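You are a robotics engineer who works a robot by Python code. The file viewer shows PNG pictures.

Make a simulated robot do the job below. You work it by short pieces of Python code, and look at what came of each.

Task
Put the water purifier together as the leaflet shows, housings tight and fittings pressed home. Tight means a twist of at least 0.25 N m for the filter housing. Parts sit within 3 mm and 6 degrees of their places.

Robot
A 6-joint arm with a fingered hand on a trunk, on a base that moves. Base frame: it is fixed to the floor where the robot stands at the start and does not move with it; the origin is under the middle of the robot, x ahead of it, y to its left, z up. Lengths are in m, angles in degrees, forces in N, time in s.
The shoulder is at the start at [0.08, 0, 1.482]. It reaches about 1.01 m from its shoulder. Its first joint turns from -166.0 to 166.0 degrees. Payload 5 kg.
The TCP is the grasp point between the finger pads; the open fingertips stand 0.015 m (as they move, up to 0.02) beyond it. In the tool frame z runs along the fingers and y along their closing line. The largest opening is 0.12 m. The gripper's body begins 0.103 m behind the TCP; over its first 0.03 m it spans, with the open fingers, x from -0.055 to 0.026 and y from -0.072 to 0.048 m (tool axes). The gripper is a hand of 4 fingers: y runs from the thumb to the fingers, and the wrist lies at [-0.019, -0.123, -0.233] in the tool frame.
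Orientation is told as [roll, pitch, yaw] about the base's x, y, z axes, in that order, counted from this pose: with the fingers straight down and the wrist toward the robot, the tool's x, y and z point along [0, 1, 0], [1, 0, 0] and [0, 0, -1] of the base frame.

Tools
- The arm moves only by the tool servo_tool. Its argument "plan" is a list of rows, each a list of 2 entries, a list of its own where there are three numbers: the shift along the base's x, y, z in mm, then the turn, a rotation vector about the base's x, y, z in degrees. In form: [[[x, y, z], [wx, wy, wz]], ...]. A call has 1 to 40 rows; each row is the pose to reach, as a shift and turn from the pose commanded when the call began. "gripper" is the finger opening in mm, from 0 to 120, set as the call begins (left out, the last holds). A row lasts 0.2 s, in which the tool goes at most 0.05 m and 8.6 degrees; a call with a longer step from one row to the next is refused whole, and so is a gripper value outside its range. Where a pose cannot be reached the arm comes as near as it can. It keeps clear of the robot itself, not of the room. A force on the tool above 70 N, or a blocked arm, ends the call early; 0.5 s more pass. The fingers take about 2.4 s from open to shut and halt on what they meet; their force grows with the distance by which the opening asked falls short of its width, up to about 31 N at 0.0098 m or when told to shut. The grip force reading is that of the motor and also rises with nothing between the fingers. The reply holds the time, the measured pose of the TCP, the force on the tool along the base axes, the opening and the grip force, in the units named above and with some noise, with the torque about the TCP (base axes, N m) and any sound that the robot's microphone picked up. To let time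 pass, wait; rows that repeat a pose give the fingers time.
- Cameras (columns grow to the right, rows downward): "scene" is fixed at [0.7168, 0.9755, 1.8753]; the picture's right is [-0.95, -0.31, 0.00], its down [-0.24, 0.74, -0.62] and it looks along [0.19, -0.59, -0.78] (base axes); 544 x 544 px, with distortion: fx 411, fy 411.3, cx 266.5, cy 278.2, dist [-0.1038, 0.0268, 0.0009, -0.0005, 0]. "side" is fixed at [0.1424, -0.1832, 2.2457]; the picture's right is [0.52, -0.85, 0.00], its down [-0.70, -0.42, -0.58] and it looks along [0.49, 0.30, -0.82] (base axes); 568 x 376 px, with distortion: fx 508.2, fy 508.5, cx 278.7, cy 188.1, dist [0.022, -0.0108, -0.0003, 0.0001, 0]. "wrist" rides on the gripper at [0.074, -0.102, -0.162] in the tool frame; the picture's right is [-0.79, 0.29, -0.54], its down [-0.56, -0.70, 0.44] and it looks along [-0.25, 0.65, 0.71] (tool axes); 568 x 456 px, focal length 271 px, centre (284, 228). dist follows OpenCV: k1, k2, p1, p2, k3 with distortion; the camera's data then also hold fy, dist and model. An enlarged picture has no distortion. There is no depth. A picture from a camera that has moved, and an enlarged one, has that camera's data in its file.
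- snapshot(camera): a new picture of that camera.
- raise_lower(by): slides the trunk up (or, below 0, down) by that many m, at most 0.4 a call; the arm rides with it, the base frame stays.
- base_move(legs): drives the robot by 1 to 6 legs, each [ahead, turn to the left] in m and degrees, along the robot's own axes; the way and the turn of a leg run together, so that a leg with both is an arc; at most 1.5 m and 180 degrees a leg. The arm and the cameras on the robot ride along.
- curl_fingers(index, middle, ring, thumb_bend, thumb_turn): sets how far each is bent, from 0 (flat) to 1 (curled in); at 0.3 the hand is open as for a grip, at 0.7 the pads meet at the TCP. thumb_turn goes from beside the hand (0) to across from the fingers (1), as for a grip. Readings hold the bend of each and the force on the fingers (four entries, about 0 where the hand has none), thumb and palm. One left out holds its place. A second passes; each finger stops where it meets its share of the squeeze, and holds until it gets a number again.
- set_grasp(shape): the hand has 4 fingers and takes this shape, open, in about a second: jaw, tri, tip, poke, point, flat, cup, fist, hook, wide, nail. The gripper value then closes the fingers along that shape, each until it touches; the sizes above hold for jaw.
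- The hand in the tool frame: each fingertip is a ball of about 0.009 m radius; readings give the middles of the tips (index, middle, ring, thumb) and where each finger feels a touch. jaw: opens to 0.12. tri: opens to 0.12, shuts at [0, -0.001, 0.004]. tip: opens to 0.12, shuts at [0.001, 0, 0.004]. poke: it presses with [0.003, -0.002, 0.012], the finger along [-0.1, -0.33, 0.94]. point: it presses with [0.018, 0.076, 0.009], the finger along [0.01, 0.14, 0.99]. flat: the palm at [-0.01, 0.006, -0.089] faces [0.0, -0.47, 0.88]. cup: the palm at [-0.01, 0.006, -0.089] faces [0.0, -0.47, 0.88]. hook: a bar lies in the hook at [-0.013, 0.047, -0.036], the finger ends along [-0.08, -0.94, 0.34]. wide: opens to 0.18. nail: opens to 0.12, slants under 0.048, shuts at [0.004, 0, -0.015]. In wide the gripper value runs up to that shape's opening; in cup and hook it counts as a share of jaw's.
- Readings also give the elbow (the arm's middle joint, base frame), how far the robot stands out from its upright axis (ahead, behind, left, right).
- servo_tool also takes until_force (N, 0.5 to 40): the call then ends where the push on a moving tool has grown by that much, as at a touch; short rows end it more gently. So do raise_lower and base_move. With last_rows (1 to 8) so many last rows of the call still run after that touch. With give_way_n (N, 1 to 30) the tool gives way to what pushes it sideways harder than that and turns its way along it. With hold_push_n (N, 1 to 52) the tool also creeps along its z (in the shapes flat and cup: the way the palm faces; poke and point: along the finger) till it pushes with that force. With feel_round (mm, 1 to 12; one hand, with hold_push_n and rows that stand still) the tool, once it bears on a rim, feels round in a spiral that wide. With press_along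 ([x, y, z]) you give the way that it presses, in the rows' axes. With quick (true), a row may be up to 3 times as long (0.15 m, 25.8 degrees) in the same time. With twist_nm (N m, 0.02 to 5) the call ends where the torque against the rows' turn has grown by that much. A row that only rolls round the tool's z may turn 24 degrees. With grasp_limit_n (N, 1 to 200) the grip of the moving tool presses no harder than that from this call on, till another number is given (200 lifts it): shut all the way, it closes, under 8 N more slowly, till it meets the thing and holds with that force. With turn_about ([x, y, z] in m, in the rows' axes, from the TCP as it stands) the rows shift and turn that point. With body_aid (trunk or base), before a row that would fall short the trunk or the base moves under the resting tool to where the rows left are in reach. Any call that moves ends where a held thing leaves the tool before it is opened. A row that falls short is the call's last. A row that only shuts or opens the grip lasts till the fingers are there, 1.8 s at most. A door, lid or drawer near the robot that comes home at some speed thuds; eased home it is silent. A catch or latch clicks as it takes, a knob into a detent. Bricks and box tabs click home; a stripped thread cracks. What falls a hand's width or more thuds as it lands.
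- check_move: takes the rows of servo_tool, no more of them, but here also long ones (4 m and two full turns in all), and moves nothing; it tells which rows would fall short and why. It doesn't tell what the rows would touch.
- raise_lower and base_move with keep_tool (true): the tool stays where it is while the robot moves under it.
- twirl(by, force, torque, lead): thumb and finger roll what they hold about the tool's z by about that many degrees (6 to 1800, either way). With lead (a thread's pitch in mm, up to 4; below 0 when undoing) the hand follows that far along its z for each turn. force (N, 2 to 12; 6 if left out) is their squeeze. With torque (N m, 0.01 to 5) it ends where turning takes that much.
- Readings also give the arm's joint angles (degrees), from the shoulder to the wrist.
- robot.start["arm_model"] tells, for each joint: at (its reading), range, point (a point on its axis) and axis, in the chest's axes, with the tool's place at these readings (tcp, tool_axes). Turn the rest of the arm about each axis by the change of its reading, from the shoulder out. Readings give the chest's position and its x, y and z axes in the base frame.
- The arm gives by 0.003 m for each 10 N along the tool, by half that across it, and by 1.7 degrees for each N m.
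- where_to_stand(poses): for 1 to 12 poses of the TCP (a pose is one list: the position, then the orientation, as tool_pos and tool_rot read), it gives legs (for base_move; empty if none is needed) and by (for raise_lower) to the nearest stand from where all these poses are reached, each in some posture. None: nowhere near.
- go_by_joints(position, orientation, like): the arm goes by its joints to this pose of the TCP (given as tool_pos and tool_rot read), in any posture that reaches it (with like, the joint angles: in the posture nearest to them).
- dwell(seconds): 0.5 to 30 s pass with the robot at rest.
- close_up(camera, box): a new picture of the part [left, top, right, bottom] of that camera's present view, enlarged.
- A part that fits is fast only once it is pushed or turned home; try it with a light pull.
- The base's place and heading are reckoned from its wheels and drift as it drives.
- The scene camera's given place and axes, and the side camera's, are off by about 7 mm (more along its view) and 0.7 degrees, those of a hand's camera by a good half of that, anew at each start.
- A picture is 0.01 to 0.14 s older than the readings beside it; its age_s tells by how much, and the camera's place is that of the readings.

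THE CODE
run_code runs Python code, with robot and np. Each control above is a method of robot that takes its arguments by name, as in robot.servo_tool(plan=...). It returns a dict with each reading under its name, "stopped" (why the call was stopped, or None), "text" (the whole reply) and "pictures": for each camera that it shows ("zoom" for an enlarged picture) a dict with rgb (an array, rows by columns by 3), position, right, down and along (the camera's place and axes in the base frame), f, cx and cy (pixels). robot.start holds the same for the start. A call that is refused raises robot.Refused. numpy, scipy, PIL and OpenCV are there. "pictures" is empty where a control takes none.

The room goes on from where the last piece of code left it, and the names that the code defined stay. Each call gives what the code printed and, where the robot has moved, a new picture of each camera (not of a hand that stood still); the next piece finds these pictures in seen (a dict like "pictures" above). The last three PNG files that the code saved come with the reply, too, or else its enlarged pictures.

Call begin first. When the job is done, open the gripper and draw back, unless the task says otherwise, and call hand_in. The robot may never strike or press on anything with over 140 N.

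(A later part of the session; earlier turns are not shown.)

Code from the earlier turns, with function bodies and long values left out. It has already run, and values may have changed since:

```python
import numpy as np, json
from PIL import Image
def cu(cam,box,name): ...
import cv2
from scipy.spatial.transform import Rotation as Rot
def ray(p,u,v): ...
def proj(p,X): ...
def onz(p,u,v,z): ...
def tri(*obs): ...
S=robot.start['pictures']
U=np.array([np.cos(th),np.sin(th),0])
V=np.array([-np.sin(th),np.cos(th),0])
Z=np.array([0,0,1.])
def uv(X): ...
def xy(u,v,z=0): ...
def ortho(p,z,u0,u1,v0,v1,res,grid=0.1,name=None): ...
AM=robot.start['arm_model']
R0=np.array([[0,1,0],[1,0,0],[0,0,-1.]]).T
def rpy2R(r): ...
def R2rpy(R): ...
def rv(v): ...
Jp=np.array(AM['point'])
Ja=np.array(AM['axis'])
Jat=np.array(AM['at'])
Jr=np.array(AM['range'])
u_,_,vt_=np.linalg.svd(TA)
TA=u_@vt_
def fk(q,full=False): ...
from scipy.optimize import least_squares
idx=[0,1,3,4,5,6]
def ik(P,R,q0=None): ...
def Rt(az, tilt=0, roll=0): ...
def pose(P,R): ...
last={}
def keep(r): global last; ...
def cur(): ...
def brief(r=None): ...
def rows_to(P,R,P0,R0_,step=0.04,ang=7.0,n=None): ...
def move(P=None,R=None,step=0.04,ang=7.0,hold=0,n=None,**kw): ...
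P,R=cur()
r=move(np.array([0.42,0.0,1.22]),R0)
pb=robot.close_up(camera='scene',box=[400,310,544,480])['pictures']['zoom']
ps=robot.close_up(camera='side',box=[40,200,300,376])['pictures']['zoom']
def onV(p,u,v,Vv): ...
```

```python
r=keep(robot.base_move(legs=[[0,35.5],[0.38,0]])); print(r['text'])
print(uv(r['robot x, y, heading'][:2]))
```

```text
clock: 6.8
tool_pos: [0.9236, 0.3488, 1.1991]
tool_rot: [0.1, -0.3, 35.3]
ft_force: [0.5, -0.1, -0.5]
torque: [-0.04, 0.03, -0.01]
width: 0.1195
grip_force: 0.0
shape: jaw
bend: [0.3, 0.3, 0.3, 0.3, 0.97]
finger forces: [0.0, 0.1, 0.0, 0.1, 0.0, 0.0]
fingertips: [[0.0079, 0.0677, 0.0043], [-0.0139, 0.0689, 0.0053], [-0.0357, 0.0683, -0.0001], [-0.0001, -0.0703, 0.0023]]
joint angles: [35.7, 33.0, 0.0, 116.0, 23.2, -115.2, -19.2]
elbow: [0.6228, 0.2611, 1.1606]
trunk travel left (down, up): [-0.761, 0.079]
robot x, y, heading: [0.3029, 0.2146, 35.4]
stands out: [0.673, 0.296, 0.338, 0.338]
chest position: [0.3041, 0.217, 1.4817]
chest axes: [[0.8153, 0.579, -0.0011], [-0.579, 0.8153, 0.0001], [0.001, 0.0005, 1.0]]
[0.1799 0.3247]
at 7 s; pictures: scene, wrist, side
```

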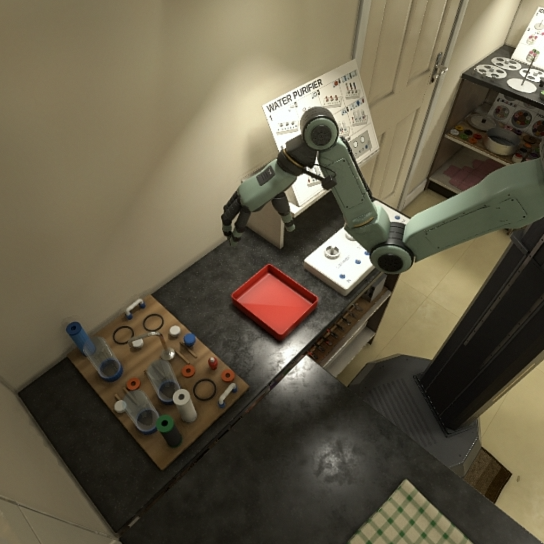

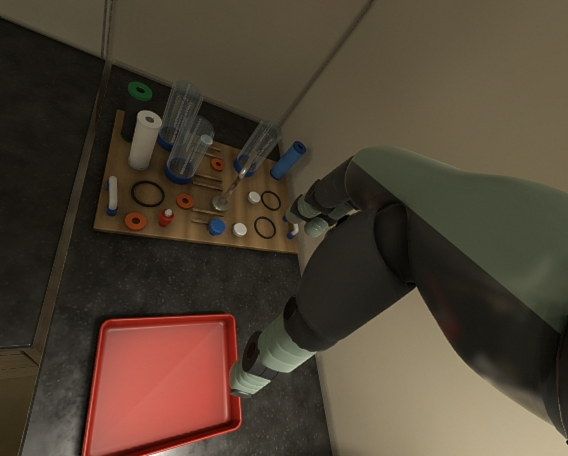

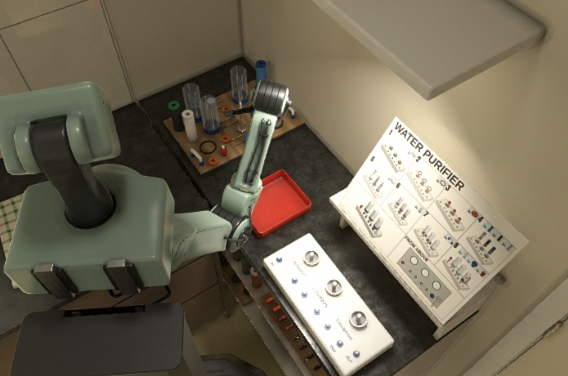

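```python
pw=seen['wrist']; print({k:v for k,v in pw.items() if k!='rgb'})
ortho(pw,0.868,0.35,1.05,0.55,1.35,0.001,grid=0.05,name='a')
pb=cu('scene',[300,310,450,460],'b')
ps=cu('side',[150,256,330,376],'c')
```

```text
{'position': array([0.7969, 0.3498, 1.3608]), 'right': array([ 0.6892, -0.4804,  0.5424]), 'down': array([-0.245 , -0.859 , -0.4495]), 'along': array([ 0.6819,  0.177 , -0.7098]), 'f': 271.2, 'cx': 284.0, 'cy': 228.0, 'age_s': 0.051}
b (544, 544, 3) {'position': array([0.7168, 0.9755, 1.8753]), 'right': array([-0.9517, -0.307 ,  0.    ]), 'down': array([-0.2397,  0.7431, -0.6247]), 'along': array([ 0.1918, -0.5946, -0.7808]), 'f': 1419.7, 'cx': -115.9, 'cy': -109.2, 'age_s': 0.047}
c (377, 568, 3) {'position': array([ 0.1424, -0.1832,  2.2457]), 'right': array([ 0.5196, -0.8544,  0.    ]), 'down': array([-0.6975, -0.4242, -0.5776]), 'along': array([ 0.4935,  0.3001, -0.8163]), 'f': 1600.3, 'cx': 405.6, 'cy': -213.4, 'age_s': 0.023}
at 7 s; pictures: a.png, b.png, c.png
```

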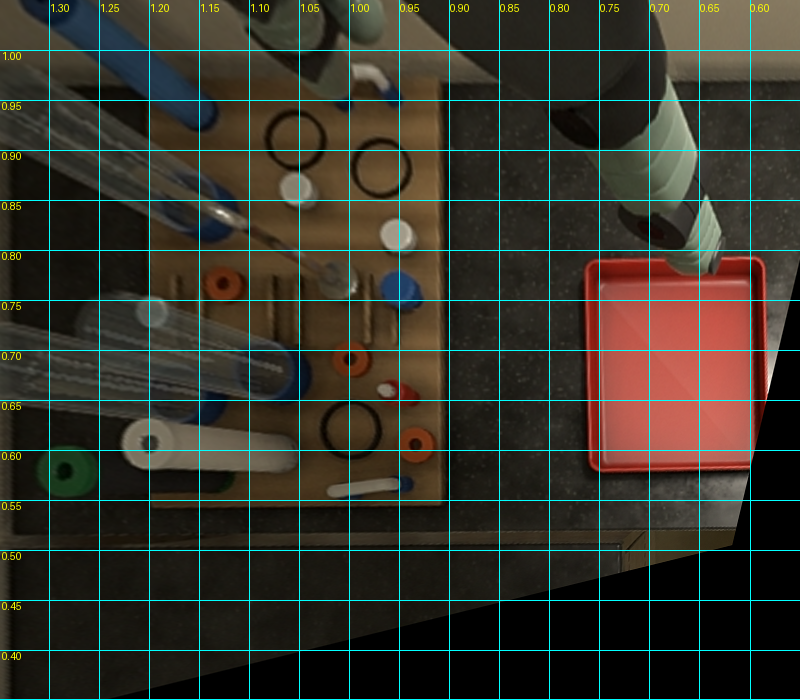

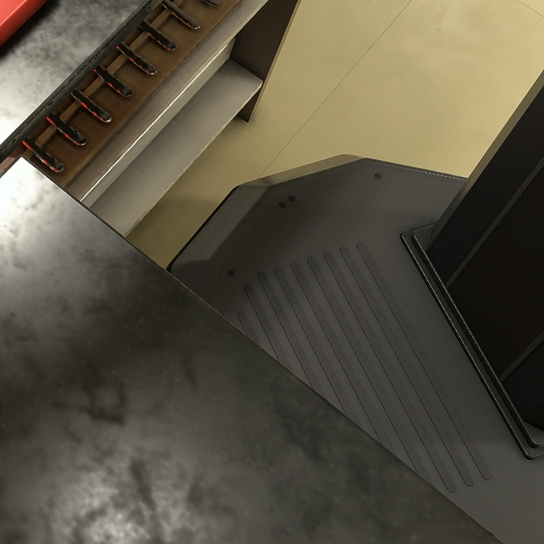

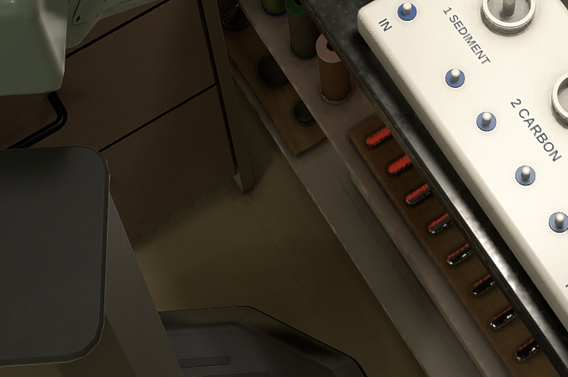

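```python
print('shelf foot',uv(onz(pb,248,122,0)))
for z in (0.06,0.1,0.14): print('low shelf',z,uv(onz(pb,262,84,z)),uv(onz(pb,127,236,z)),'| side',uv(onz(ps,428,376,z)),uv(onz(ps,290,165,z)))
for z in (0.19,): print('base',[uv(onz(pb,u,v,z)) for u,v in [(167,268),(237,185),(345,155)]],[uv(onz(ps,u,v,z)) for u,v in [(160,312),(252,307),(335,347)]])
print('cab foot',uv(onz(ps,245,193,0)))
# where_to_stand as a check on room
for nm,psx in [('ring1',[pose(xy(.912,1.04,.885),Rt(42))]),('ring2',[pose(xy(.884,.96,.885),Rt(42))]),('blue top',[pose(xy(.94,1.137,.99),Rt(45))]),('blue tilt',[pose(xy(.94,1.137,.97),Rt(45,60))]),('hous',[pose(xy(.845,1.14,1.0),Rt(50))])]:
    r=robot.where_to_stand(poses=psx); 
    if r['legs']:
        x,y,h=last['robot x, y, heading']
        for a_,t_ in r['legs']:
            x+=a_*np.cos(np.radians(h)); y+=a_*np.sin(np.radians(h)); h+=t_
        print(nm,r['legs'],r['by'],uv([x,y]),h+25.7)
    else: print(nm,r['text'])
```

```text
shelf foot [0.5572 0.0484 0.    ]
low shelf 0.06 [0.568  0.0176 0.06  ] [0.5651 0.3471 0.06  ] | side [0.553  0.3738 0.06  ] [0.5492 0.7267 0.06  ]
low shelf 0.1 [0.5604 0.0434 0.1   ] [0.5576 0.3657 0.1   ] | side [0.5467 0.365  0.1   ] [0.5429 0.7115 0.1   ]
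low shelf 0.14 [0.5528 0.0692 0.14  ] [0.5501 0.3842 0.14  ] | side [0.5404 0.3563 0.14  ] [0.5367 0.6963 0.14  ]
base [array([0.478 , 0.4072, 0.19  ]), array([0.4803, 0.2516, 0.19  ]), array([0.402 , 0.1169, 0.19  ])] [array([0.2892, 0.598 , 0.19  ]), array([0.3909, 0.5396, 0.19  ]), array([0.4537, 0.4389, 0.19  ])]
cab foot [0.4817 0.7483 0.    ]
ring1 legs: None
by: None
ring2 [[0.075, 0.0]] -0.3 [0.2161 0.3904] 61.099999999999994
blue top legs: None
by: None
blue tilt [[0.075, 0.0]] -0.5 [0.2161 0.3904] 61.099999999999994
hous legs: None
by: None
at 7 s; pictures: scene, wrist, side
```

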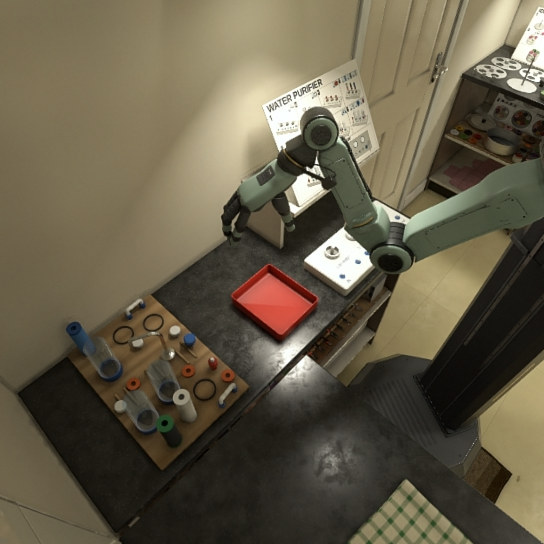

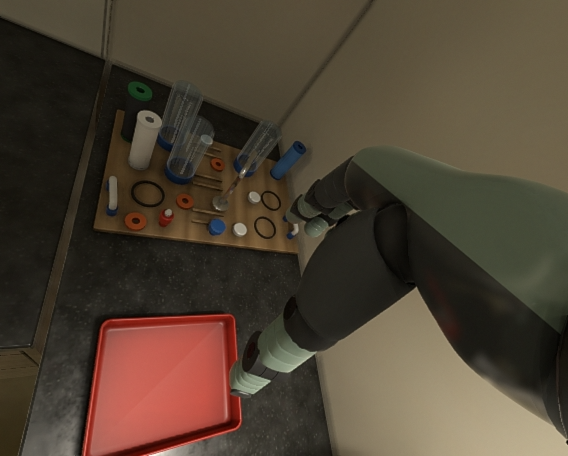

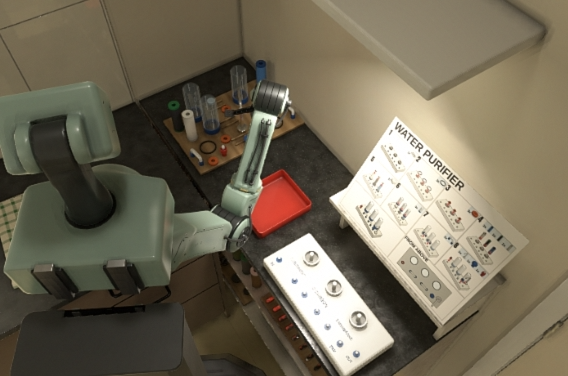

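```python
t0=last['clock']
r=keep(robot.base_move(legs=[[0,28.5],[0.04,0],[0,-44.5]])); 
print(r['stopped'],r['clock']-t0,uv(r['robot x, y, heading'][:2]),r['robot x, y, heading'][2]+25.7)
if not r['stopped']:
    t0=last['clock']
    r=keep(robot.base_move(legs=[[0.06,0]])); print(r['text'])
    print(r['stopped'],r['clock']-t0,uv(r['robot x, y, heading'][:2]),r['robot x, y, heading'][2]+25.7,uv(r['chest position']))
pb=cu('scene',[300,310,450,460],'b')
```

```text
None 5.000000000000001 [0.1829 0.371 ] 45.0
clock: 13.2
tool_pos: [1.0129, 0.2303, 1.1985]
tool_rot: [0.1, -0.3, 19.4]
ft_force: [0.3, 0.2, 0.0]
torque: [-0.04, 0.04, -0.01]
width: 0.1195
grip_force: 0.2
shape: jaw
bend: [0.3, 0.3, 0.3, 0.3, 0.97]
finger forces: [0.0, 0.0, 0.1, 0.1, 0.0, 0.0]
fingertips: [[0.0079, 0.0677, 0.0043], [-0.0139, 0.0689, 0.0053], [-0.0357, 0.0683, -0.0001], [-0.0001, -0.0703, 0.0023]]
joint angles: [35.7, 33.0, 0.0, 116.0, 23.2, -115.2, -19.3]
elbow: [0.7009, 0.2275, 1.1646]
trunk travel left (down, up): [-0.761, 0.079]
robot x, y, heading: [0.3789, 0.2737, 19.6]
stands out: [0.676, 0.296, 0.338, 0.338]
chest position: [0.3823, 0.2738, 1.4808]
chest axes: [[0.9432, 0.3321, -0.0029], [-0.3321, 0.9432, 0.0002], [0.0029, 0.0008, 1.0]]
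None 1.3999999999999986 [0.2227 0.4109] 45.3 [0.2257 0.4125 1.4808]
b (544, 544, 3) {'position': array([0.7168, 0.9755, 1.8753]), 'right': array([-0.9517, -0.307 ,  0.    ]), 'down': array([-0.2397,  0.7431, -0.6247]), 'along': array([ 0.1918, -0.5946, -0.7808]), 'f': 1419.7, 'cx': -115.9, 'cy': -109.2, 'age_s': 0.026}
at 13 s; pictures: scene, wrist, side, b.png
```

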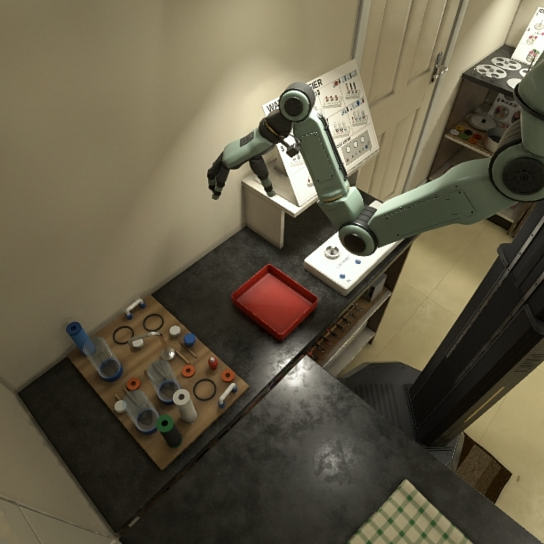

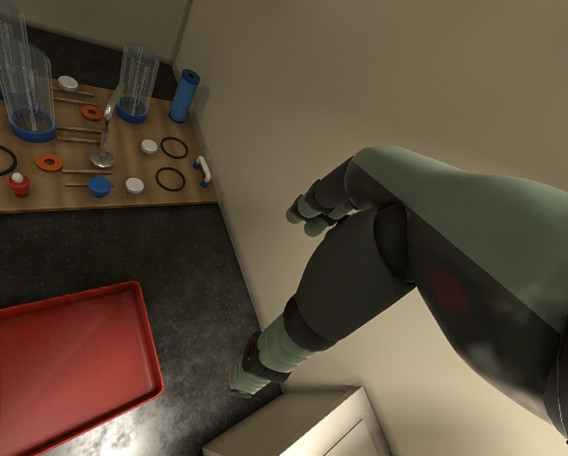

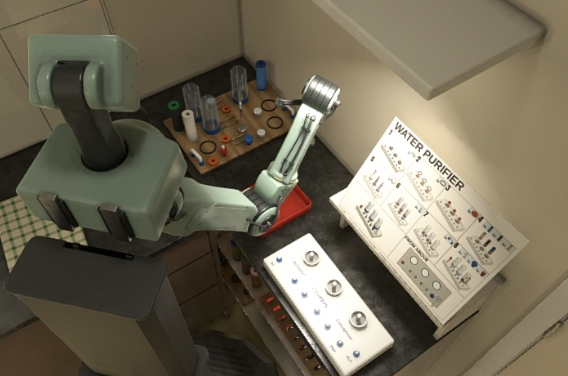

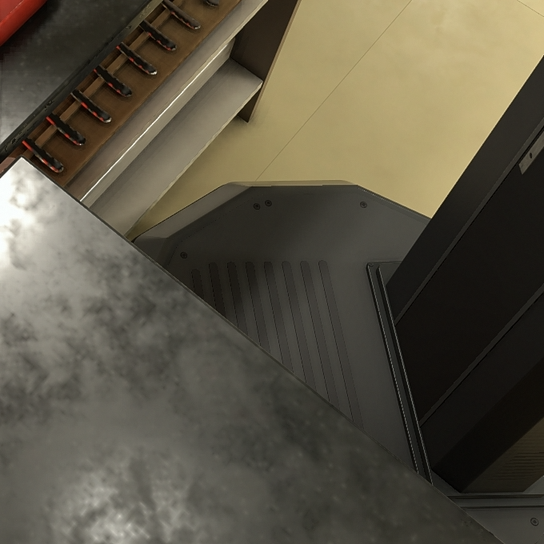

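```python
def onU(p,u,v,Uu):
    o,d=ray(p,u,v); return uv(o+d*(Uu-o@U)/(d@U))
print('wall shelf at wall',onU(S['side'],545,31,0.97))
zs=onU(S['side'],545,31,0.97)[2]
print('wall shelf corner',uv(onz(S['side'],430,94,zs)),uv(onz(S['side'],318,0,zs)))
for n,s1,s2 in [('leaf TL',(261,90),(396,116)),('leaf TR',(355,59),(528,241)),('leaf BL',(299,207),(343,196)),('leaf BR',(381,150),(446,321)),('shelf FL',(294,212),(329,198))]:
    X,e=tri((S['scene'],*s1),(S['side'],*s2)); print(n,uv(X),e)
W=np.array([U,V,Z])  # base->uv
def mv(p=None,R=None,**kw):
    return move(None if p is None else xy(*p),R,**kw)
def qnow(): return np.array(last['joint angles'])
def chest(dz=0):
    C=np.array(last['chest axes']).T; return np.array(last['chest position'])+[0,0,dz],C
def ikw(p,R,dz=0,q0=None):
    c,C=chest(dz)
    return ik(C.T@(xy(*p)-c),C.T@R,qnow() if q0 is None else q0)
def armpts(q,dz=0):
    c,C=chest(dz); P,R,pts=fk(q,True)
    return np.array([W@(c+C@x) for x in (pts[1],pts[3],pts[5])])
for p,R in [((0.72,0.62,1.13),Rt(25)),((0.66,0.45,1.08),Rt(0)),((0.66,0.3,1.05),Rt(0)),((0.66,0.3,1.05),Rt(-45)),((0.66,0.3,1.05),Rt(45)),((0.66,0.3,1.05),Rt(-90)),((0.66,0.3,1.05),Rt(90)),((0.66,0.42,1.18),Rt(0)),((0.66,0.42,1.18),Rt(0,15))]:
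    q,e=ikw(p,R,0.075); print(p,q.round(0),round(e,1),armpts(q,0.075)[1:].round(2).tolist())
```

```text
wall shelf at wall [0.97   0.2498 1.6967]
wall shelf corner [0.7072 0.2441 1.6967] [0.702  0.529  1.6967]
leaf TL [0.9199 0.4587 1.3606] [19.8, 19.8]
leaf TR [0.9199 0.0518 1.3331] [4.9, 4.9]
leaf BL [0.786  0.4678 1.0765] [7.1, 7.1]
leaf BR [0.774  0.0497 1.0761] [6.4, 6.4]
shelf FL [0.7691 0.4926 1.0697] [7.9, 7.9]
(0.72, 0.62, 1.13) [ 31.   5.   0. 129.   7. -98.  -8.] 0.0 [[0.35, 0.49, 1.15], [0.62, 0.55, 1.36]]
(0.66, 0.45, 1.08) [ 54. -11.   0. 137.   5. -88.  -7.] 0.0 [[0.24, 0.47, 1.15], [0.54, 0.43, 1.31]]
(0.66, 0.3, 1.05) [ 81.  -5.   0. 125.  21. -89. -31.] 0.0 [[0.28, 0.47, 1.15], [0.54, 0.28, 1.28]]
(0.66, 0.3, 1.05) [ 64.  -8.   0. 128. -15. -86.  23.] 0.0 [[0.26, 0.47, 1.15], [0.56, 0.37, 1.28]]
(0.66, 0.3, 1.05) [  87.    7.    0.  111.   40. -110.  -69.] 0.0 [[0.35, 0.41, 1.16], [0.59, 0.2, 1.28]]
(0.66, 0.3, 1.05) [  52.    1.    0.  118.  -39. -109.   66.] 0.0 [[0.33, 0.46, 1.15], [0.64, 0.42, 1.28]]
(0.66, 0.3, 1.05) [  83.    9.    0.  105.   39. -115. -105.] 57.1 [[0.36, 0.4, 1.16], [0.62, 0.21, 1.26]]
(0.66, 0.42, 1.18) [  60.    1.    0.  146.   10. -111.   -9.] 0.0 [[0.33, 0.46, 1.15], [0.54, 0.4, 1.41]]
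(0.66, 0.42, 1.18) [ 66. -11.   0. 147.  19. -87. -14.] 13.2 [[0.25, 0.48, 1.15], [0.49, 0.39, 1.37]]
at 13 s; pictures: none, as the robot has not moved
```

```python
r=mv((0.74,0.70,1.13),Rt(35)); brief()
r=keep(robot.raise_lower(by=0.07,keep_tool=True)); brief()
r=keep(robot.set_grasp(shape='nail')); print(r['text'])
Ps=[];Cs=[];As=[];Rs=[]
for i in range(8):
    r=robot.snapshot(camera='wrist'); p=r['pictures']['wrist']; Cs.append(p['position']); As.append(p['along'])
    if 'tool_pos' in r: Ps.append(r['tool_pos']); Rs.append(r['tool_rot'])
print(r['text'])
print(np.std(Cs,0),np.std(As,0)); 
if Ps: print(np.std(Ps,0),np.std(Rs,0))
```

```text
t 14.3 uvz [0.737  0.7001 1.131 ] rot [0.0, -0.5, 9.2] F [-1.0, -0.8, 0.5] T [-0.02, -0.03, -0.02] w 0.1196 g 0.2 ff [0.1, 0.0, 0.1, 0.0, 0.1, 0.0] stop None
t 16.0 uvz [0.7373 0.6999 1.1311] rot [0.0, -0.4, 9.4] F [-0.3, -0.9, 0.3] T [0.01, -0.01, 0.01] w 0.1196 g 0.0 ff [0.0, 0.0, 0.0, 0.0, 0.0, 0.0] stop None
clock: 16.9
tool_pos: [0.9666, 0.3111, 1.1325]
tool_rot: [0.0, -0.4, 9.3]
ft_force: [-0.2, 0.4, -0.3]
torque: [-0.01, 0.03, 0.01]
width: 0.1133
grip_force: 0.1
shape: nail
bend: [0.31, 0.92, 0.93, 0.3, 0.97]
finger forces: [0.0, 0.1, 0.0, 0.1, 0.0, 0.0]
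fingertips: [[-0.0003, 0.0674, 0.0028], [-0.0122, -0.0031, -0.054], [-0.0325, -0.0086, -0.0609], [-0.0001, -0.0703, 0.0023]]
joint angles: [23.5, 11.8, 0.0, 121.6, 8.3, -96.8, -9.7]
elbow: [0.5767, 0.2911, 1.1579]
trunk travel left (down, up): [-0.831, 0.009]
robot x, y, heading: [0.3787, 0.2736, 19.6]
stands out: [0.648, 0.296, 0.338, 0.338]
chest position: [0.3785, 0.2709, 1.5503]
chest axes: [[0.9433, 0.332, 0.0], [-0.332, 0.9433, 0.0], [0.0, -0.0001, 1.0]]
taken
[0. 0. 0.] [0.0001 0.0001 0.0001]
at 19 s; pictures: scene, wrist, side
```

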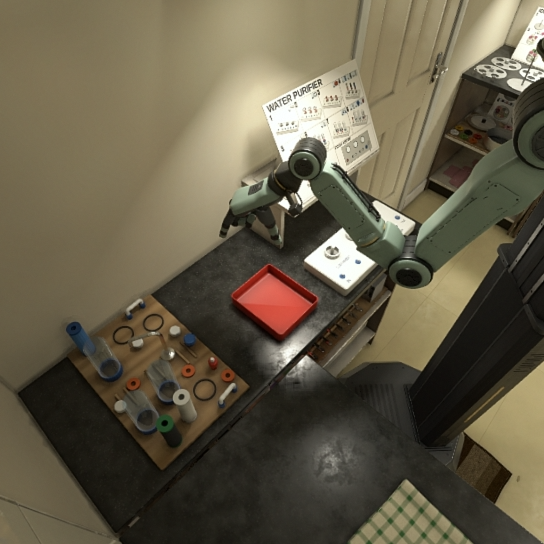

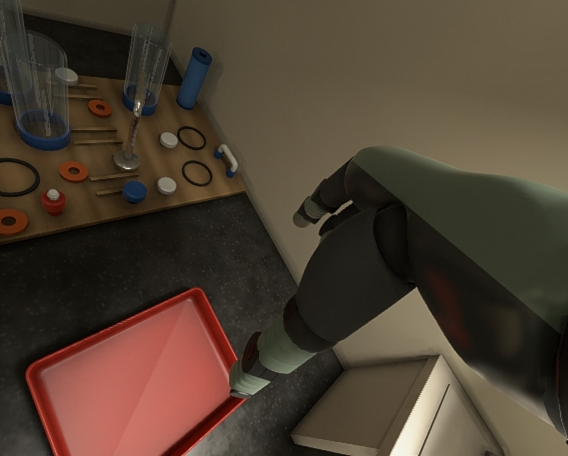

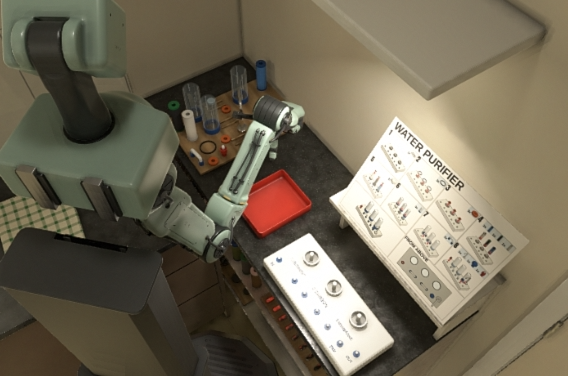

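```python
def grip(w,n=1,**kw):
    return keep(robot.servo_tool(plan=[[[0,0,0],[0,0,0]]]*n,gripper=w,**kw))
tips={}
for w in (80,70,60,50,45,40,30,20,14,10,5,0,20):
    r=grip(w,3); tips[w]=np.array(r['fingertips']); print(w,r['width'],r['fingertips'][0],r['fingertips'][3],r['bend'],r['grip_force'])
r=mv((0.70,0.72,1.08),Rt(-10),hold=2); brief()
cu('scene',[190,140,330,280],'a');
cu('side',[220,80,340,200],'b');
```

```text
80 0.0817 [-0.0007, 0.0495, 0.0051] [0.0003, -0.0509, 0.0033] [0.43, 0.93, 0.95, 0.42, 0.99] 0.0
70 0.0704 [0.0008, 0.0431, 0.0034] [0.0002, -0.0454, 0.0014] [0.47, 0.93, 0.95, 0.48, 1.0] 0.1
60 0.0599 [0.0006, 0.0383, -0.0043] [0.0003, -0.0396, -0.006] [0.54, 0.93, 0.95, 0.43, 1.0] 0.1
50 0.0502 [0.0017, 0.0334, -0.0129] [0.0019, -0.035, -0.0138] [0.62, 0.93, 0.95, 0.42, 1.0] 0.1
45 0.0447 [0.0032, 0.0306, -0.0153] [0.0027, -0.0332, -0.0156] [0.65, 0.93, 0.95, 0.45, 1.0] 0.1
40 0.0399 [0.0035, 0.0296, -0.0144] [0.0029, -0.0302, -0.0158] [0.69, 0.93, 0.95, 0.48, 1.0] 0.0
30 0.0299 [0.0038, 0.0244, -0.0153] [0.0031, -0.0247, -0.0156] [0.71, 0.93, 0.95, 0.48, 1.0] 0.0
20 0.0202 [0.0036, 0.0199, -0.0149] [0.0036, -0.0203, -0.0179] [0.72, 0.93, 0.95, 0.48, 1.0] 0.0
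14 0.0135 [0.0051, 0.0162, -0.0137] [0.0023, -0.0168, -0.0164] [0.73, 0.93, 0.95, 0.48, 1.0] 0.0
10 0.0098 [0.0047, 0.0138, -0.0146] [0.0025, -0.0153, -0.0172] [0.74, 0.93, 0.95, 0.48, 1.0] 0.0
5 0.0046 [0.0046, 0.0119, -0.0145] [0.0029, -0.0112, -0.0164] [0.74, 0.93, 0.95, 0.5, 1.0] 0.0
0 0.0 [0.0053, 0.0064, -0.0152] [0.0028, -0.0057, -0.0182] [0.76, 0.98, 0.99, 0.55, 1.0] 31.2
20 0.021 [0.004, 0.02, -0.0148] [0.0017, -0.0195, -0.0172] [0.72, 0.93, 0.95, 0.48, 1.0] 0.1
t 39.8 uvz [0.7005 0.718  1.0784] rot [0.1, 0.2, -35.5] F [-0.1, 0.0, -0.7] T [-0.02, 0.0, 0.03] w 0.021 g 0.1 ff [0.1, 0.0, 0.1, 0.0, 0.0, 0.0] stop None
a (544, 544, 3) {'position': array([0.7168, 0.9755, 1.8753]), 'right': array([-0.9517, -0.307 ,  0.    ]), 'down': array([-0.2397,  0.7431, -0.6247]), 'along': array([ 0.1918, -0.5946, -0.7808]), 'f': 1573.3, 'cx': 297.2, 'cy': 537.0, 'age_s': 0.026}
b (377, 568, 3) {'position': array([ 0.1424, -0.1832,  2.2457]), 'right': array([ 0.5196, -0.8544,  0.    ]), 'down': array([-0.6975, -0.4242, -0.5776]), 'along': array([ 0.4935,  0.3001, -0.8163]), 'f': 1597.0, 'cx': 279.8, 'cy': 339.0, 'age_s': 0.034}
at 40 s; pictures: scene, wrist, side, a.png, b.png
```

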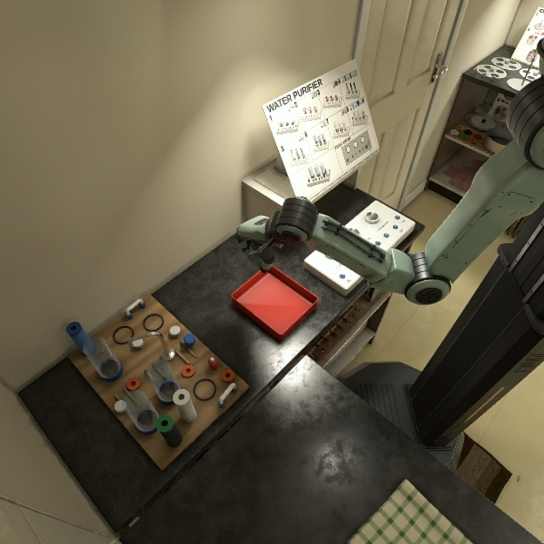

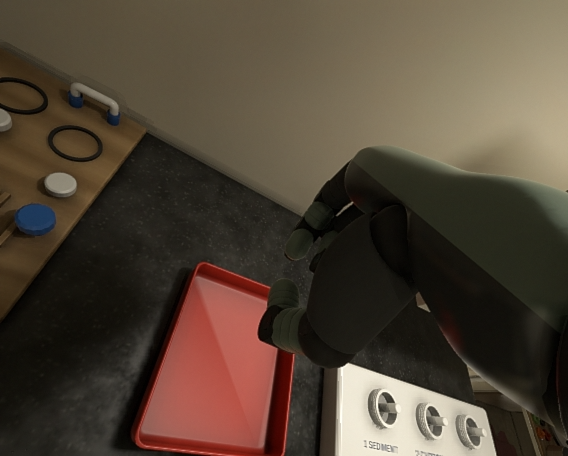

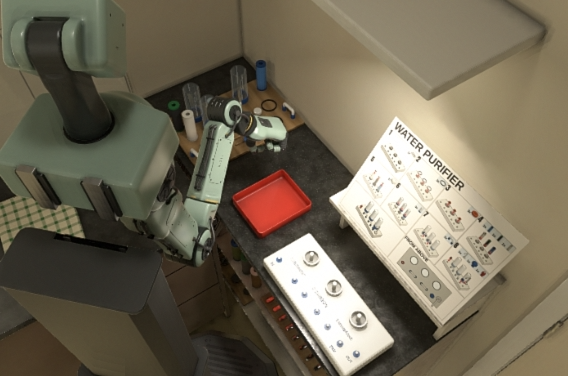

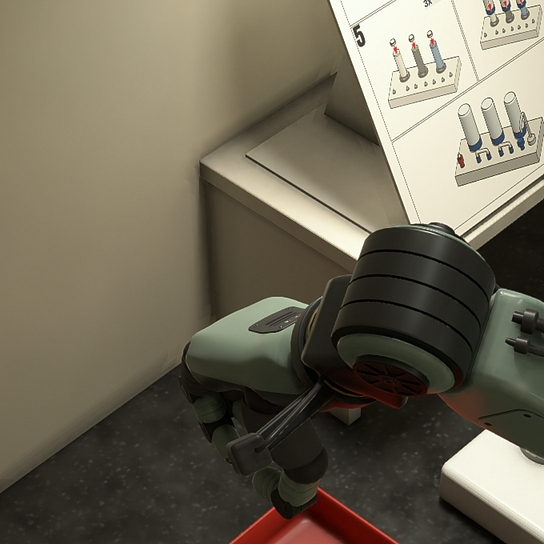

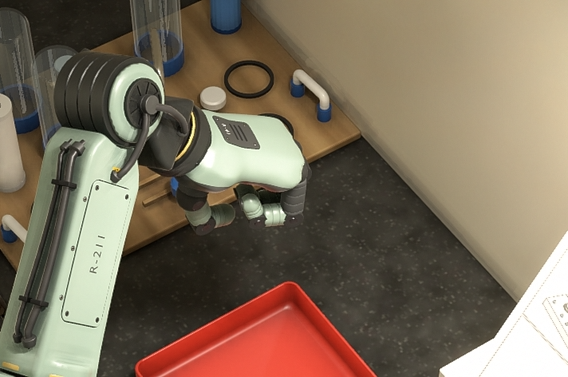

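```python
HAND=np.array([[0,0,0,.018],[0,.03,-.02,.02],[0,-.035,-.025,.02],[0,.045,-.05,.018],[-.035,.04,-.06,.018],[.01,.03,-.095,.02],[-.04,.03,-.095,.02],[0,-.05,-.06,.02],[-.015,-.03,-.12,.04],[-.02,-.07,-.17,.04],[.074,-.102,-.162,.025],[-.019,-.123,-.233,.06]])
BOX={'wall':([.968,-1,0],[2,2,3]),'lshelf':([.765,.02,1.03],[1,.50,1.085]),'leaf':([.80,.03,1.08],[1,.48,1.2]),'leaf2':([.84,.03,1.2],[1,.48,1.38]),'lside':([.80,.44,.8],[1,.5,1.05]),'wshelf':([.69,.2,1.64],[1,1,1.75]),'top':([.51,0,0],[1,1.4,.87]),'top2':([-1,.72,0],[.52,1.4,.87]),'back':([-1,1.33,0],[2,2,3])}
def boxd(x,b): 
    lo,hi=map(np.array,b); return np.linalg.norm(np.maximum(np.maximum(lo-x,x-hi),0),axis=-1)
def clear(p,R,q,dz=0,skip=()):
    H=np.array(p)+HAND[:,:3]@(W@R).T; rad=HAND[:,3]
    a=armpts(q,dz); t=np.linspace(0,1,5)[:,None]
    A=np.r_[a[0]+(a[1]-a[0])*t,a[1]+(a[2]-a[1])*t]
    X=np.r_[H[1:],A]; rr=np.r_[rad[1:],np.full(len(A),.06)]
    d={k:float(np.min(boxd(X,b)-rr)) for k,b in BOX.items() if k not in skip}
    k=min(d,key=d.get); return round(d[k],3),k
def checkpath(p,R,p0=None,Rs=None,dz=0,q0=None,skip=()):
    P0,R0_=cur(); p0=uv(P0) if p0 is None else np.array(p0); R0_=R0_ if Rs is None else Rs
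    w=Rot.from_matrix(R@R0_.T).as_rotvec(); n=int(max(1,np.linalg.norm(np.array(p)-p0)/.04,np.degrees(np.linalg.norm(w))/10))
    q=qnow() if q0 is None else q0; worst=(9,''); emax=0
    for k in range(1,n+1):
        pk=p0+(np.array(p)-p0)*k/n; Rk=Rot.from_rotvec(w*k/n).as_matrix()@R0_
        q,e=ikw(pk,Rk,dz,q); emax=max(emax,e); worst=min(worst,clear(pk,Rk,q,dz,skip))
    return emax,worst,q
def go(p=None,R=None,margin=0.01,skip=(),**kw):
    p=uv(cur()[0]) if p is None else np.array(p,float); R=cur()[1] if R is None else R
    e,w,q=checkpath(p,R,skip=skip)
    if e>1.5 or w[0]<margin: raise RuntimeError('path: ik err %.1f clear %s q %s'%(e,w,q.round(0)))
    r=mv(p,R,**kw)
    for k in r:
        if k.startswith('out of reach'): print(k,r[k])
    if r['stopped']: print('STOPPED',r['stopped'])
    return r
views=[]
def snap(store=True):
    robot.dwell(seconds=0.8); keep(robot.dwell(seconds=0.5))
    p=robot.snapshot(camera='wrist')['pictures']['wrist']; p['tool']=(np.array(last['tool_pos']),rpy2R(last['tool_rot']))
    if store: views.append(p)
    return p
def sheet(ims,name,cols=3,scale=1):
    h=max(i.shape[0] for i in ims); w=max(i.shape[1] for i in ims); rows=-(-len(ims)//cols)
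    out=np.zeros((rows*h,cols*w,3),np.uint8)
    for k,i in enumerate(ims): out[k//cols*h:k//cols*h+i.shape[0],k%cols*w:k%cols*w+i.shape[1]]=i
    im=Image.fromarray(out)
    if scale!=1: im=im.resize((int(im.size[0]*scale),int(im.size[1]*scale)),Image.LANCZOS)
    im.save(name+'.png')
for p,R in [((0.66,0.60,1.06),Rt(-45)),((0.65,0.44,1.05),Rt(-55)),((0.64,0.25,1.06),Rt(-60)),((0.66,0.14,1.03),Rt(-20)),((0.66,0.10,1.03),Rt(15)),((0.67,0.24,1.01),Rt(10,-12)),((0.62,0.30,1.03),Rt(-15,15)),((0.66,0.42,1.02),Rt(0)),((0.66,0.55,1.08),Rt(20))]:
    try:
        go(p,R); snap()
    except RuntimeError as e: print(p,e)
sheet([v['rgb'] for v in views],'a',3,0.7)
```

```text
at 66 s; pictures: scene, wrist, side, a.png
```

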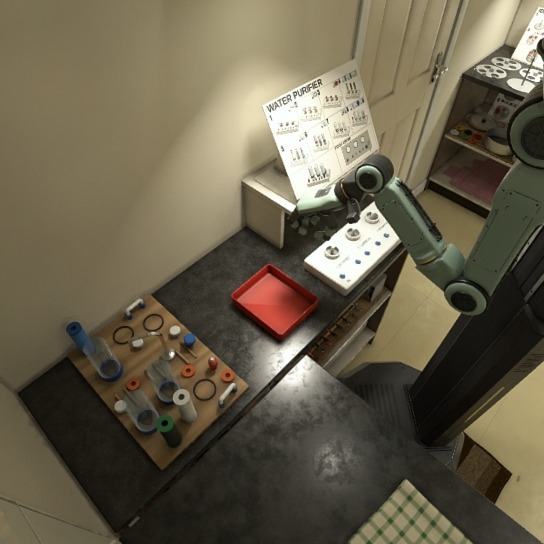

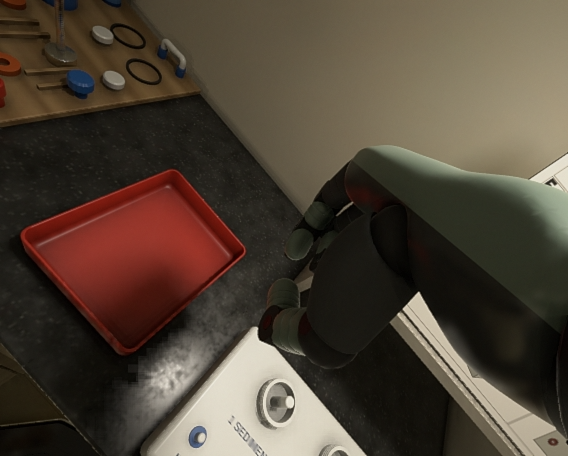

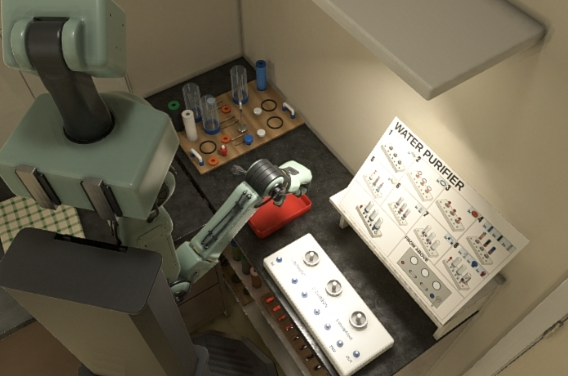

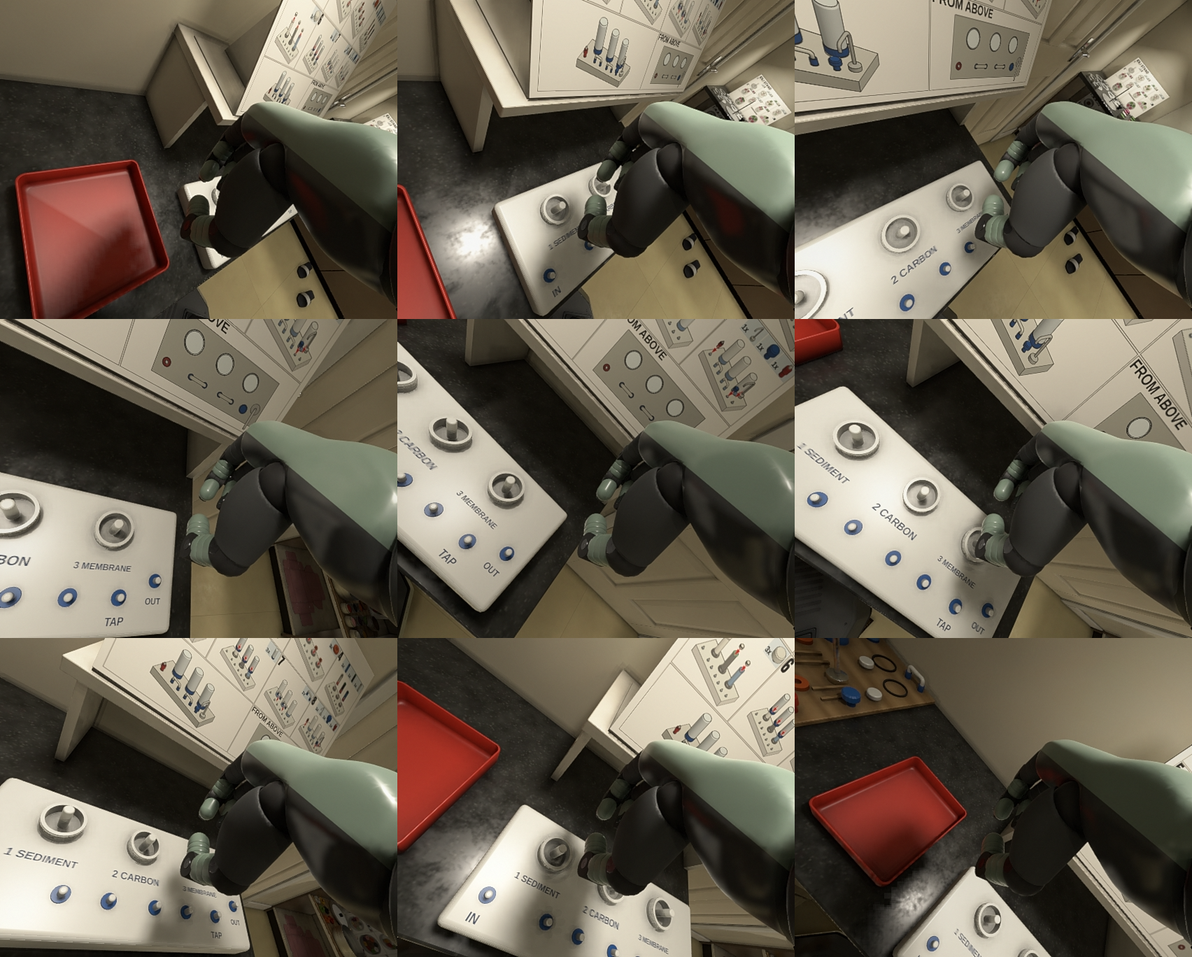

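```python
n0=len(views)
for p,R in [((0.70,0.76,1.05),Rt(40)),((0.70,0.86,1.03),Rt(70)),((0.80,0.85,1.02),Rt(75)),((0.84,0.86,1.0),Rt(45)),((0.84,0.88,1.02),Rt(20)),((0.76,0.86,1.03),Rt(25,-10)),((0.74,0.78,1.02),Rt(60,15))]:
    try:
        go(p,R); snap()
    except RuntimeError as e: print(p,e)
sheet([v['rgb'] for v in views[n0:]],'a',3,0.7)
```

```text
at 86 s; pictures: scene, wrist, side, a.png
```

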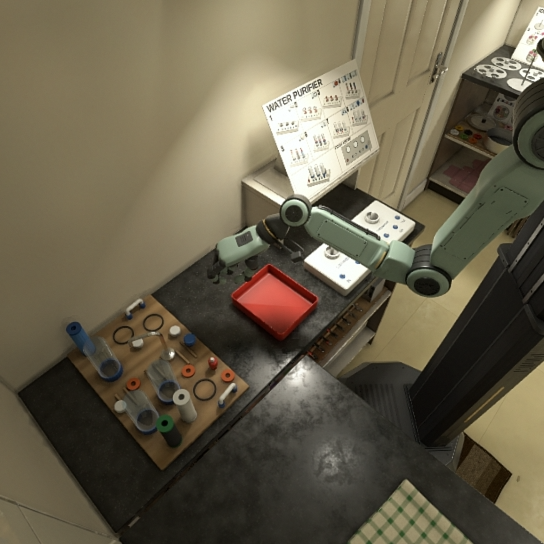

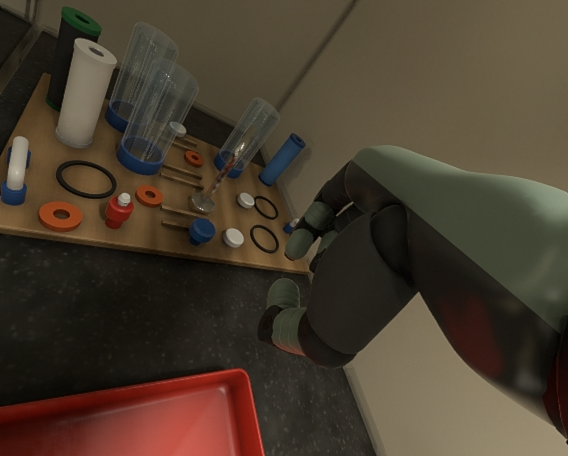

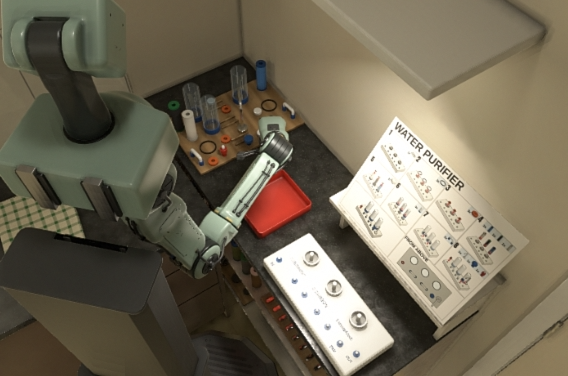

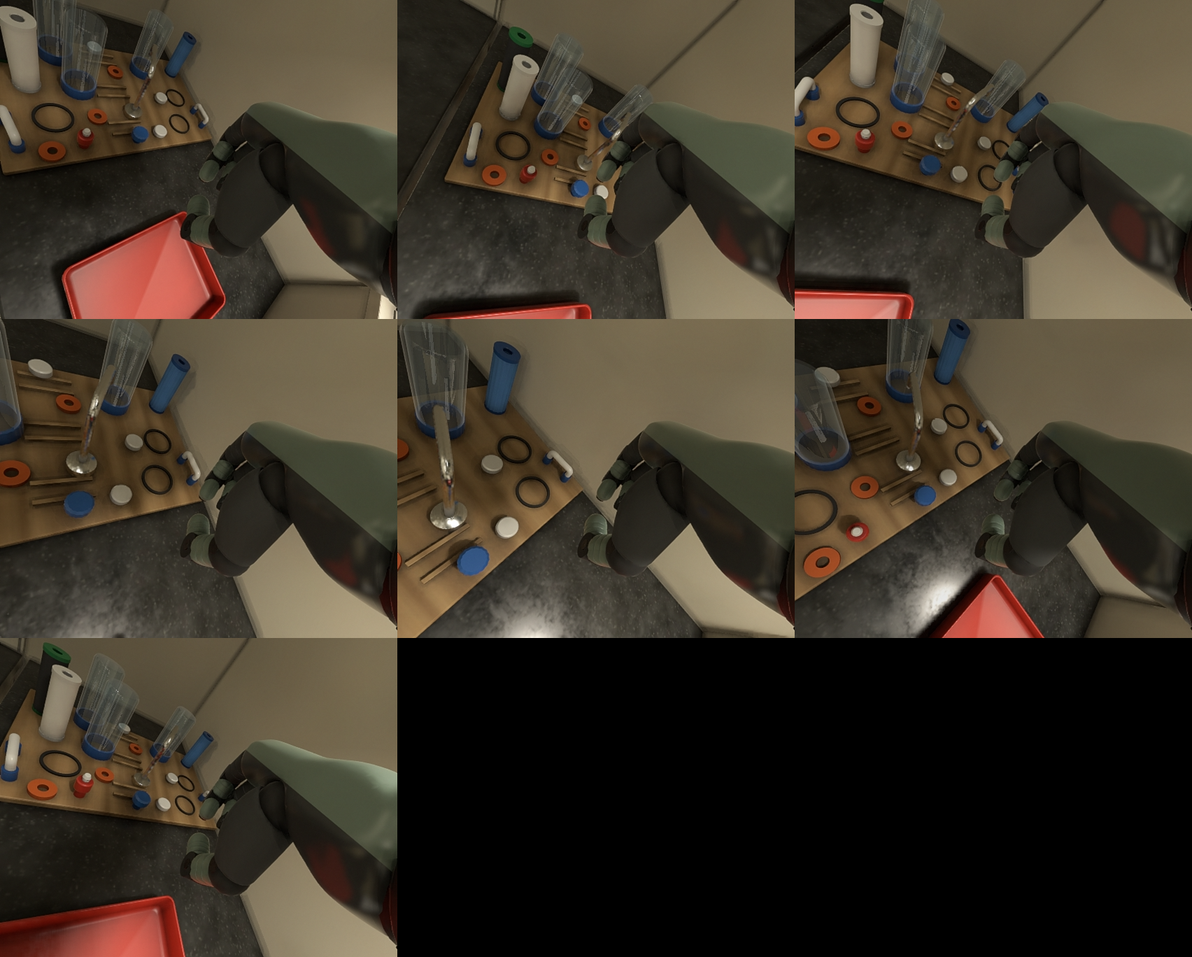

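```python
def camR(p): return np.array([p['right'],p['down'],p['along']]).T
# nominal hand-eye from readings
HEs=[p['tool'][1].T@camR(p) for p in views]; HEt=[p['tool'][1].T@(p['position']-p['tool'][0]) for p in views]
HE_R=Rot.from_matrix(HEs).mean().as_matrix(); HE_t=np.mean(HEt,0); print(HE_R,HE_t,np.std(HEt,0))
hm=np.ones((456,568),np.uint8)*255
cv2.fillPoly(hm,[np.array([(250,335),(260,275),(280,240),(305,195),(360,138),(450,150),(568,180),(568,456),(545,440),(410,310),(350,375),(300,370)],np.int32)],0)
def rectify(p,O,A,B,na,nb,res):
    aa,bb=np.meshgrid(np.arange(na),np.arange(nb))
    X=O+aa[...,None]*res*A+bb[...,None]*res*B
    zc=(X-p['position'])@p['along']
    q=proj(p,X.reshape(-1,3)).reshape(nb,na,2).astype(np.float32); q[zc<0.02]=-10
    im=cv2.remap(p['rgb'],q[...,0],q[...,1],cv2.INTER_CUBIC)
    m=cv2.remap(hm,q[...,0],q[...,1],cv2.INTER_NEAREST) if p['rgb'].shape[:2]==hm.shape else None
    return im,m,q
sift=cv2.SIFT_create(contrastThreshold=0.02)
ld=xy(0.92,0,1.335)-xy(0.78,0,1.076); ld/=np.linalg.norm(ld)
planes={'base':(xy(.72,.52,.912),-V,-U,840,380,.0005,range(0,9)),'leaf':(xy(.92,.47,1.335),-V,-ld,700,480,.0006,range(0,9)),'board':(xy(.97,1.2,.88),-V,-U,560,720,.0006,range(8,16))}
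obs=[];X0=[]
import itertools
for nm,(O,A,B,na,nb,res,ids) in planes.items():
    F={}
    for i in ids:
        im,m,q=rectify(views[i],O,A,B,na,nb,res)
        m=cv2.erode(m,np.ones((13,13),np.uint8))
        if m.sum()==0: continue
        g=cv2.createCLAHE(2,(4,4)).apply(cv2.cvtColor(im,cv2.COLOR_RGB2GRAY))
        kp,de=sift.detectAndCompute(g,m)
        if de is None: continue
        pts=np.array([k.pt for k in kp])-0.25; ok=np.array([k.size<22 for k in kp])
        F[i]=(pts[ok],de[ok])
    par={}
    def find(a):
        while par.setdefault(a,a)!=a: a=par[a]
        return a
    for i,j in itertools.combinations(F,2):
        if len(F[i][0])<5 or len(F[j][0])<5: continue
        D=np.linalg.norm(F[i][1][:,None]-F[j][1][None],axis=2); G=np.linalg.norm(F[i][0][:,None]-F[j][0][None],axis=2)*res
        D[G>0.02]=1e3; bj=D.argmin(1); srt=np.sort(D,1)
        mi=[a for a in range(len(bj)) if srt[a,0]<260 and srt[a,0]<.75*srt[a,1] and D[:,bj[a]].argmin()==a]
        if len(mi)<10: continue
        Hh,inl=cv2.findHomography(F[i][0][mi],F[j][0][bj[mi]],cv2.RANSAC,1.2)
        if inl is None or inl.sum()<10: continue
        for a,o in zip(mi,inl.ravel()):
            if o: par[find((i,a))]=find((j,bj[a]))
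    tr={}
    for k in list(par): tr.setdefault(find(k),[]).append(k)
    n=0
    for t in tr.values():
        vs=[i for i,_ in t]
        if len(set(vs))!=len(vs) or len(t)<2: continue
        Xs=[O+F[i][0][a][0]*res*A+F[i][0][a][1]*res*B for i,a in t]
        for (i,a),X in zip(t,Xs): obs.append((len(X0),i,*proj(views[i],X)[0]))
        X0.append(np.mean(Xs,0)); n+=1
    print(nm,n)
obs=np.array(obs); X0=np.array(X0); print(len(obs),np.bincount(obs[:,1].astype(int)))
CP=np.array([v['position'] for v in views]); CR=np.array([camR(v) for v in views])
pi=obs[:,0].astype(int); vi=obs[:,1].astype(int)
def resid(h,ret=False):
    dR=Rot.from_rotvec(h[:3]).as_matrix(); R=CR@dR; C=CP+CR@h[3:6]; f=271.2*(1+(h[6] if len(h)>6 else 0))
    ox,oy=(h[7],h[8]) if len(h)>7 else (0,0)
    d=np.c_[(obs[:,2]-284-ox)/f,(obs[:,3]-228-oy)/f,np.ones(len(obs))]
    d=np.einsum('nij,nj->ni',R[vi],d); d/=np.linalg.norm(d,axis=1)[:,None]
    M=np.eye(3)-d[:,:,None]*d[:,None,:]
    A=np.zeros((len(X0),3,3)); b=np.zeros((len(X0),3)); np.add.at(A,pi,M); np.add.at(b,pi,np.einsum('nij,nj->ni',M,C[vi]))
    X=np.linalg.solve(A,b[...,None])[...,0]
    Y=np.einsum('nji,nj->ni',R[vi],X[pi]-C[vi])
    e=np.c_[284+ox+f*Y[:,0]/Y[:,2]-obs[:,2],228+oy+f*Y[:,1]/Y[:,2]-obs[:,3]]
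    return (e,X) if ret else e.ravel()
print('before',np.median(np.abs(resid(np.zeros(6)))))
for n in (6,7,9):
    s=least_squares(resid,np.zeros(n),loss='soft_l1',f_scale=.3,x_scale='jac')
    print(n,np.degrees(s.x[:3]),s.x[3:6]*1000,s.x[6:],np.median(np.abs(s.fun)),np.std(s.fun))
    if n==6: hcal=s.x
e,X=resid(hcal,True)
print([round(float(np.median(np.abs(e[vi==i]))),2) for i in range(16) if (vi==i).any()])
Xu=X@W.T; m=(Xu[:,2]<.95)&(Xu[:,1]<.55); print('base z',np.percentile(Xu[m,2],[10,25,50,75,90])); m=(Xu[:,1]>.85); print('board z',np.percentile(Xu[m,2],[10,25,50,75,90]) if m.any() else None)
```

```text
[[-0.7892 -0.56   -0.2519]
 [ 0.2887 -0.7004  0.6528]
 [-0.542   0.4425  0.7144]] [ 0.0744 -0.1014 -0.1611] [0.0007 0.0008 0.0007]
base 385
leaf 456
board 234
2649 [107 228 182 194 348 342 438 208  68  95  73  64  63  54 112  73]
before 0.6723257384612111
6 [-0.0969 -0.0744 -0.0048] [ 0.6749  5.2374 -2.1304] [] 0.26695258380003395 0.5507709618726939
7 [-0.1094 -0.0845 -0.0094] [ 0.7225  5.16   -1.8823] [-0.001] 0.26691445059276475 0.5502051785714626
9 [-0.0832 -0.0742 -0.0089] [ 0.8644  5.115  -1.8343] [-0.0013  0.1952 -0.1982] 0.2670505975794839 0.550417301022206
[0.14, 0.3, 0.28, 0.31, 0.52, 0.39, 0.23, 0.14, 0.27, 0.24, 0.26, 0.23, 0.24, 0.2, 0.16, 0.16]
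base z [0.9004 0.9015 0.9025 0.904  0.9044]
board z [0.8516 0.8568 0.8588 0.8729 0.8841]
at 86 s; pictures: none, as the robot has not moved
```

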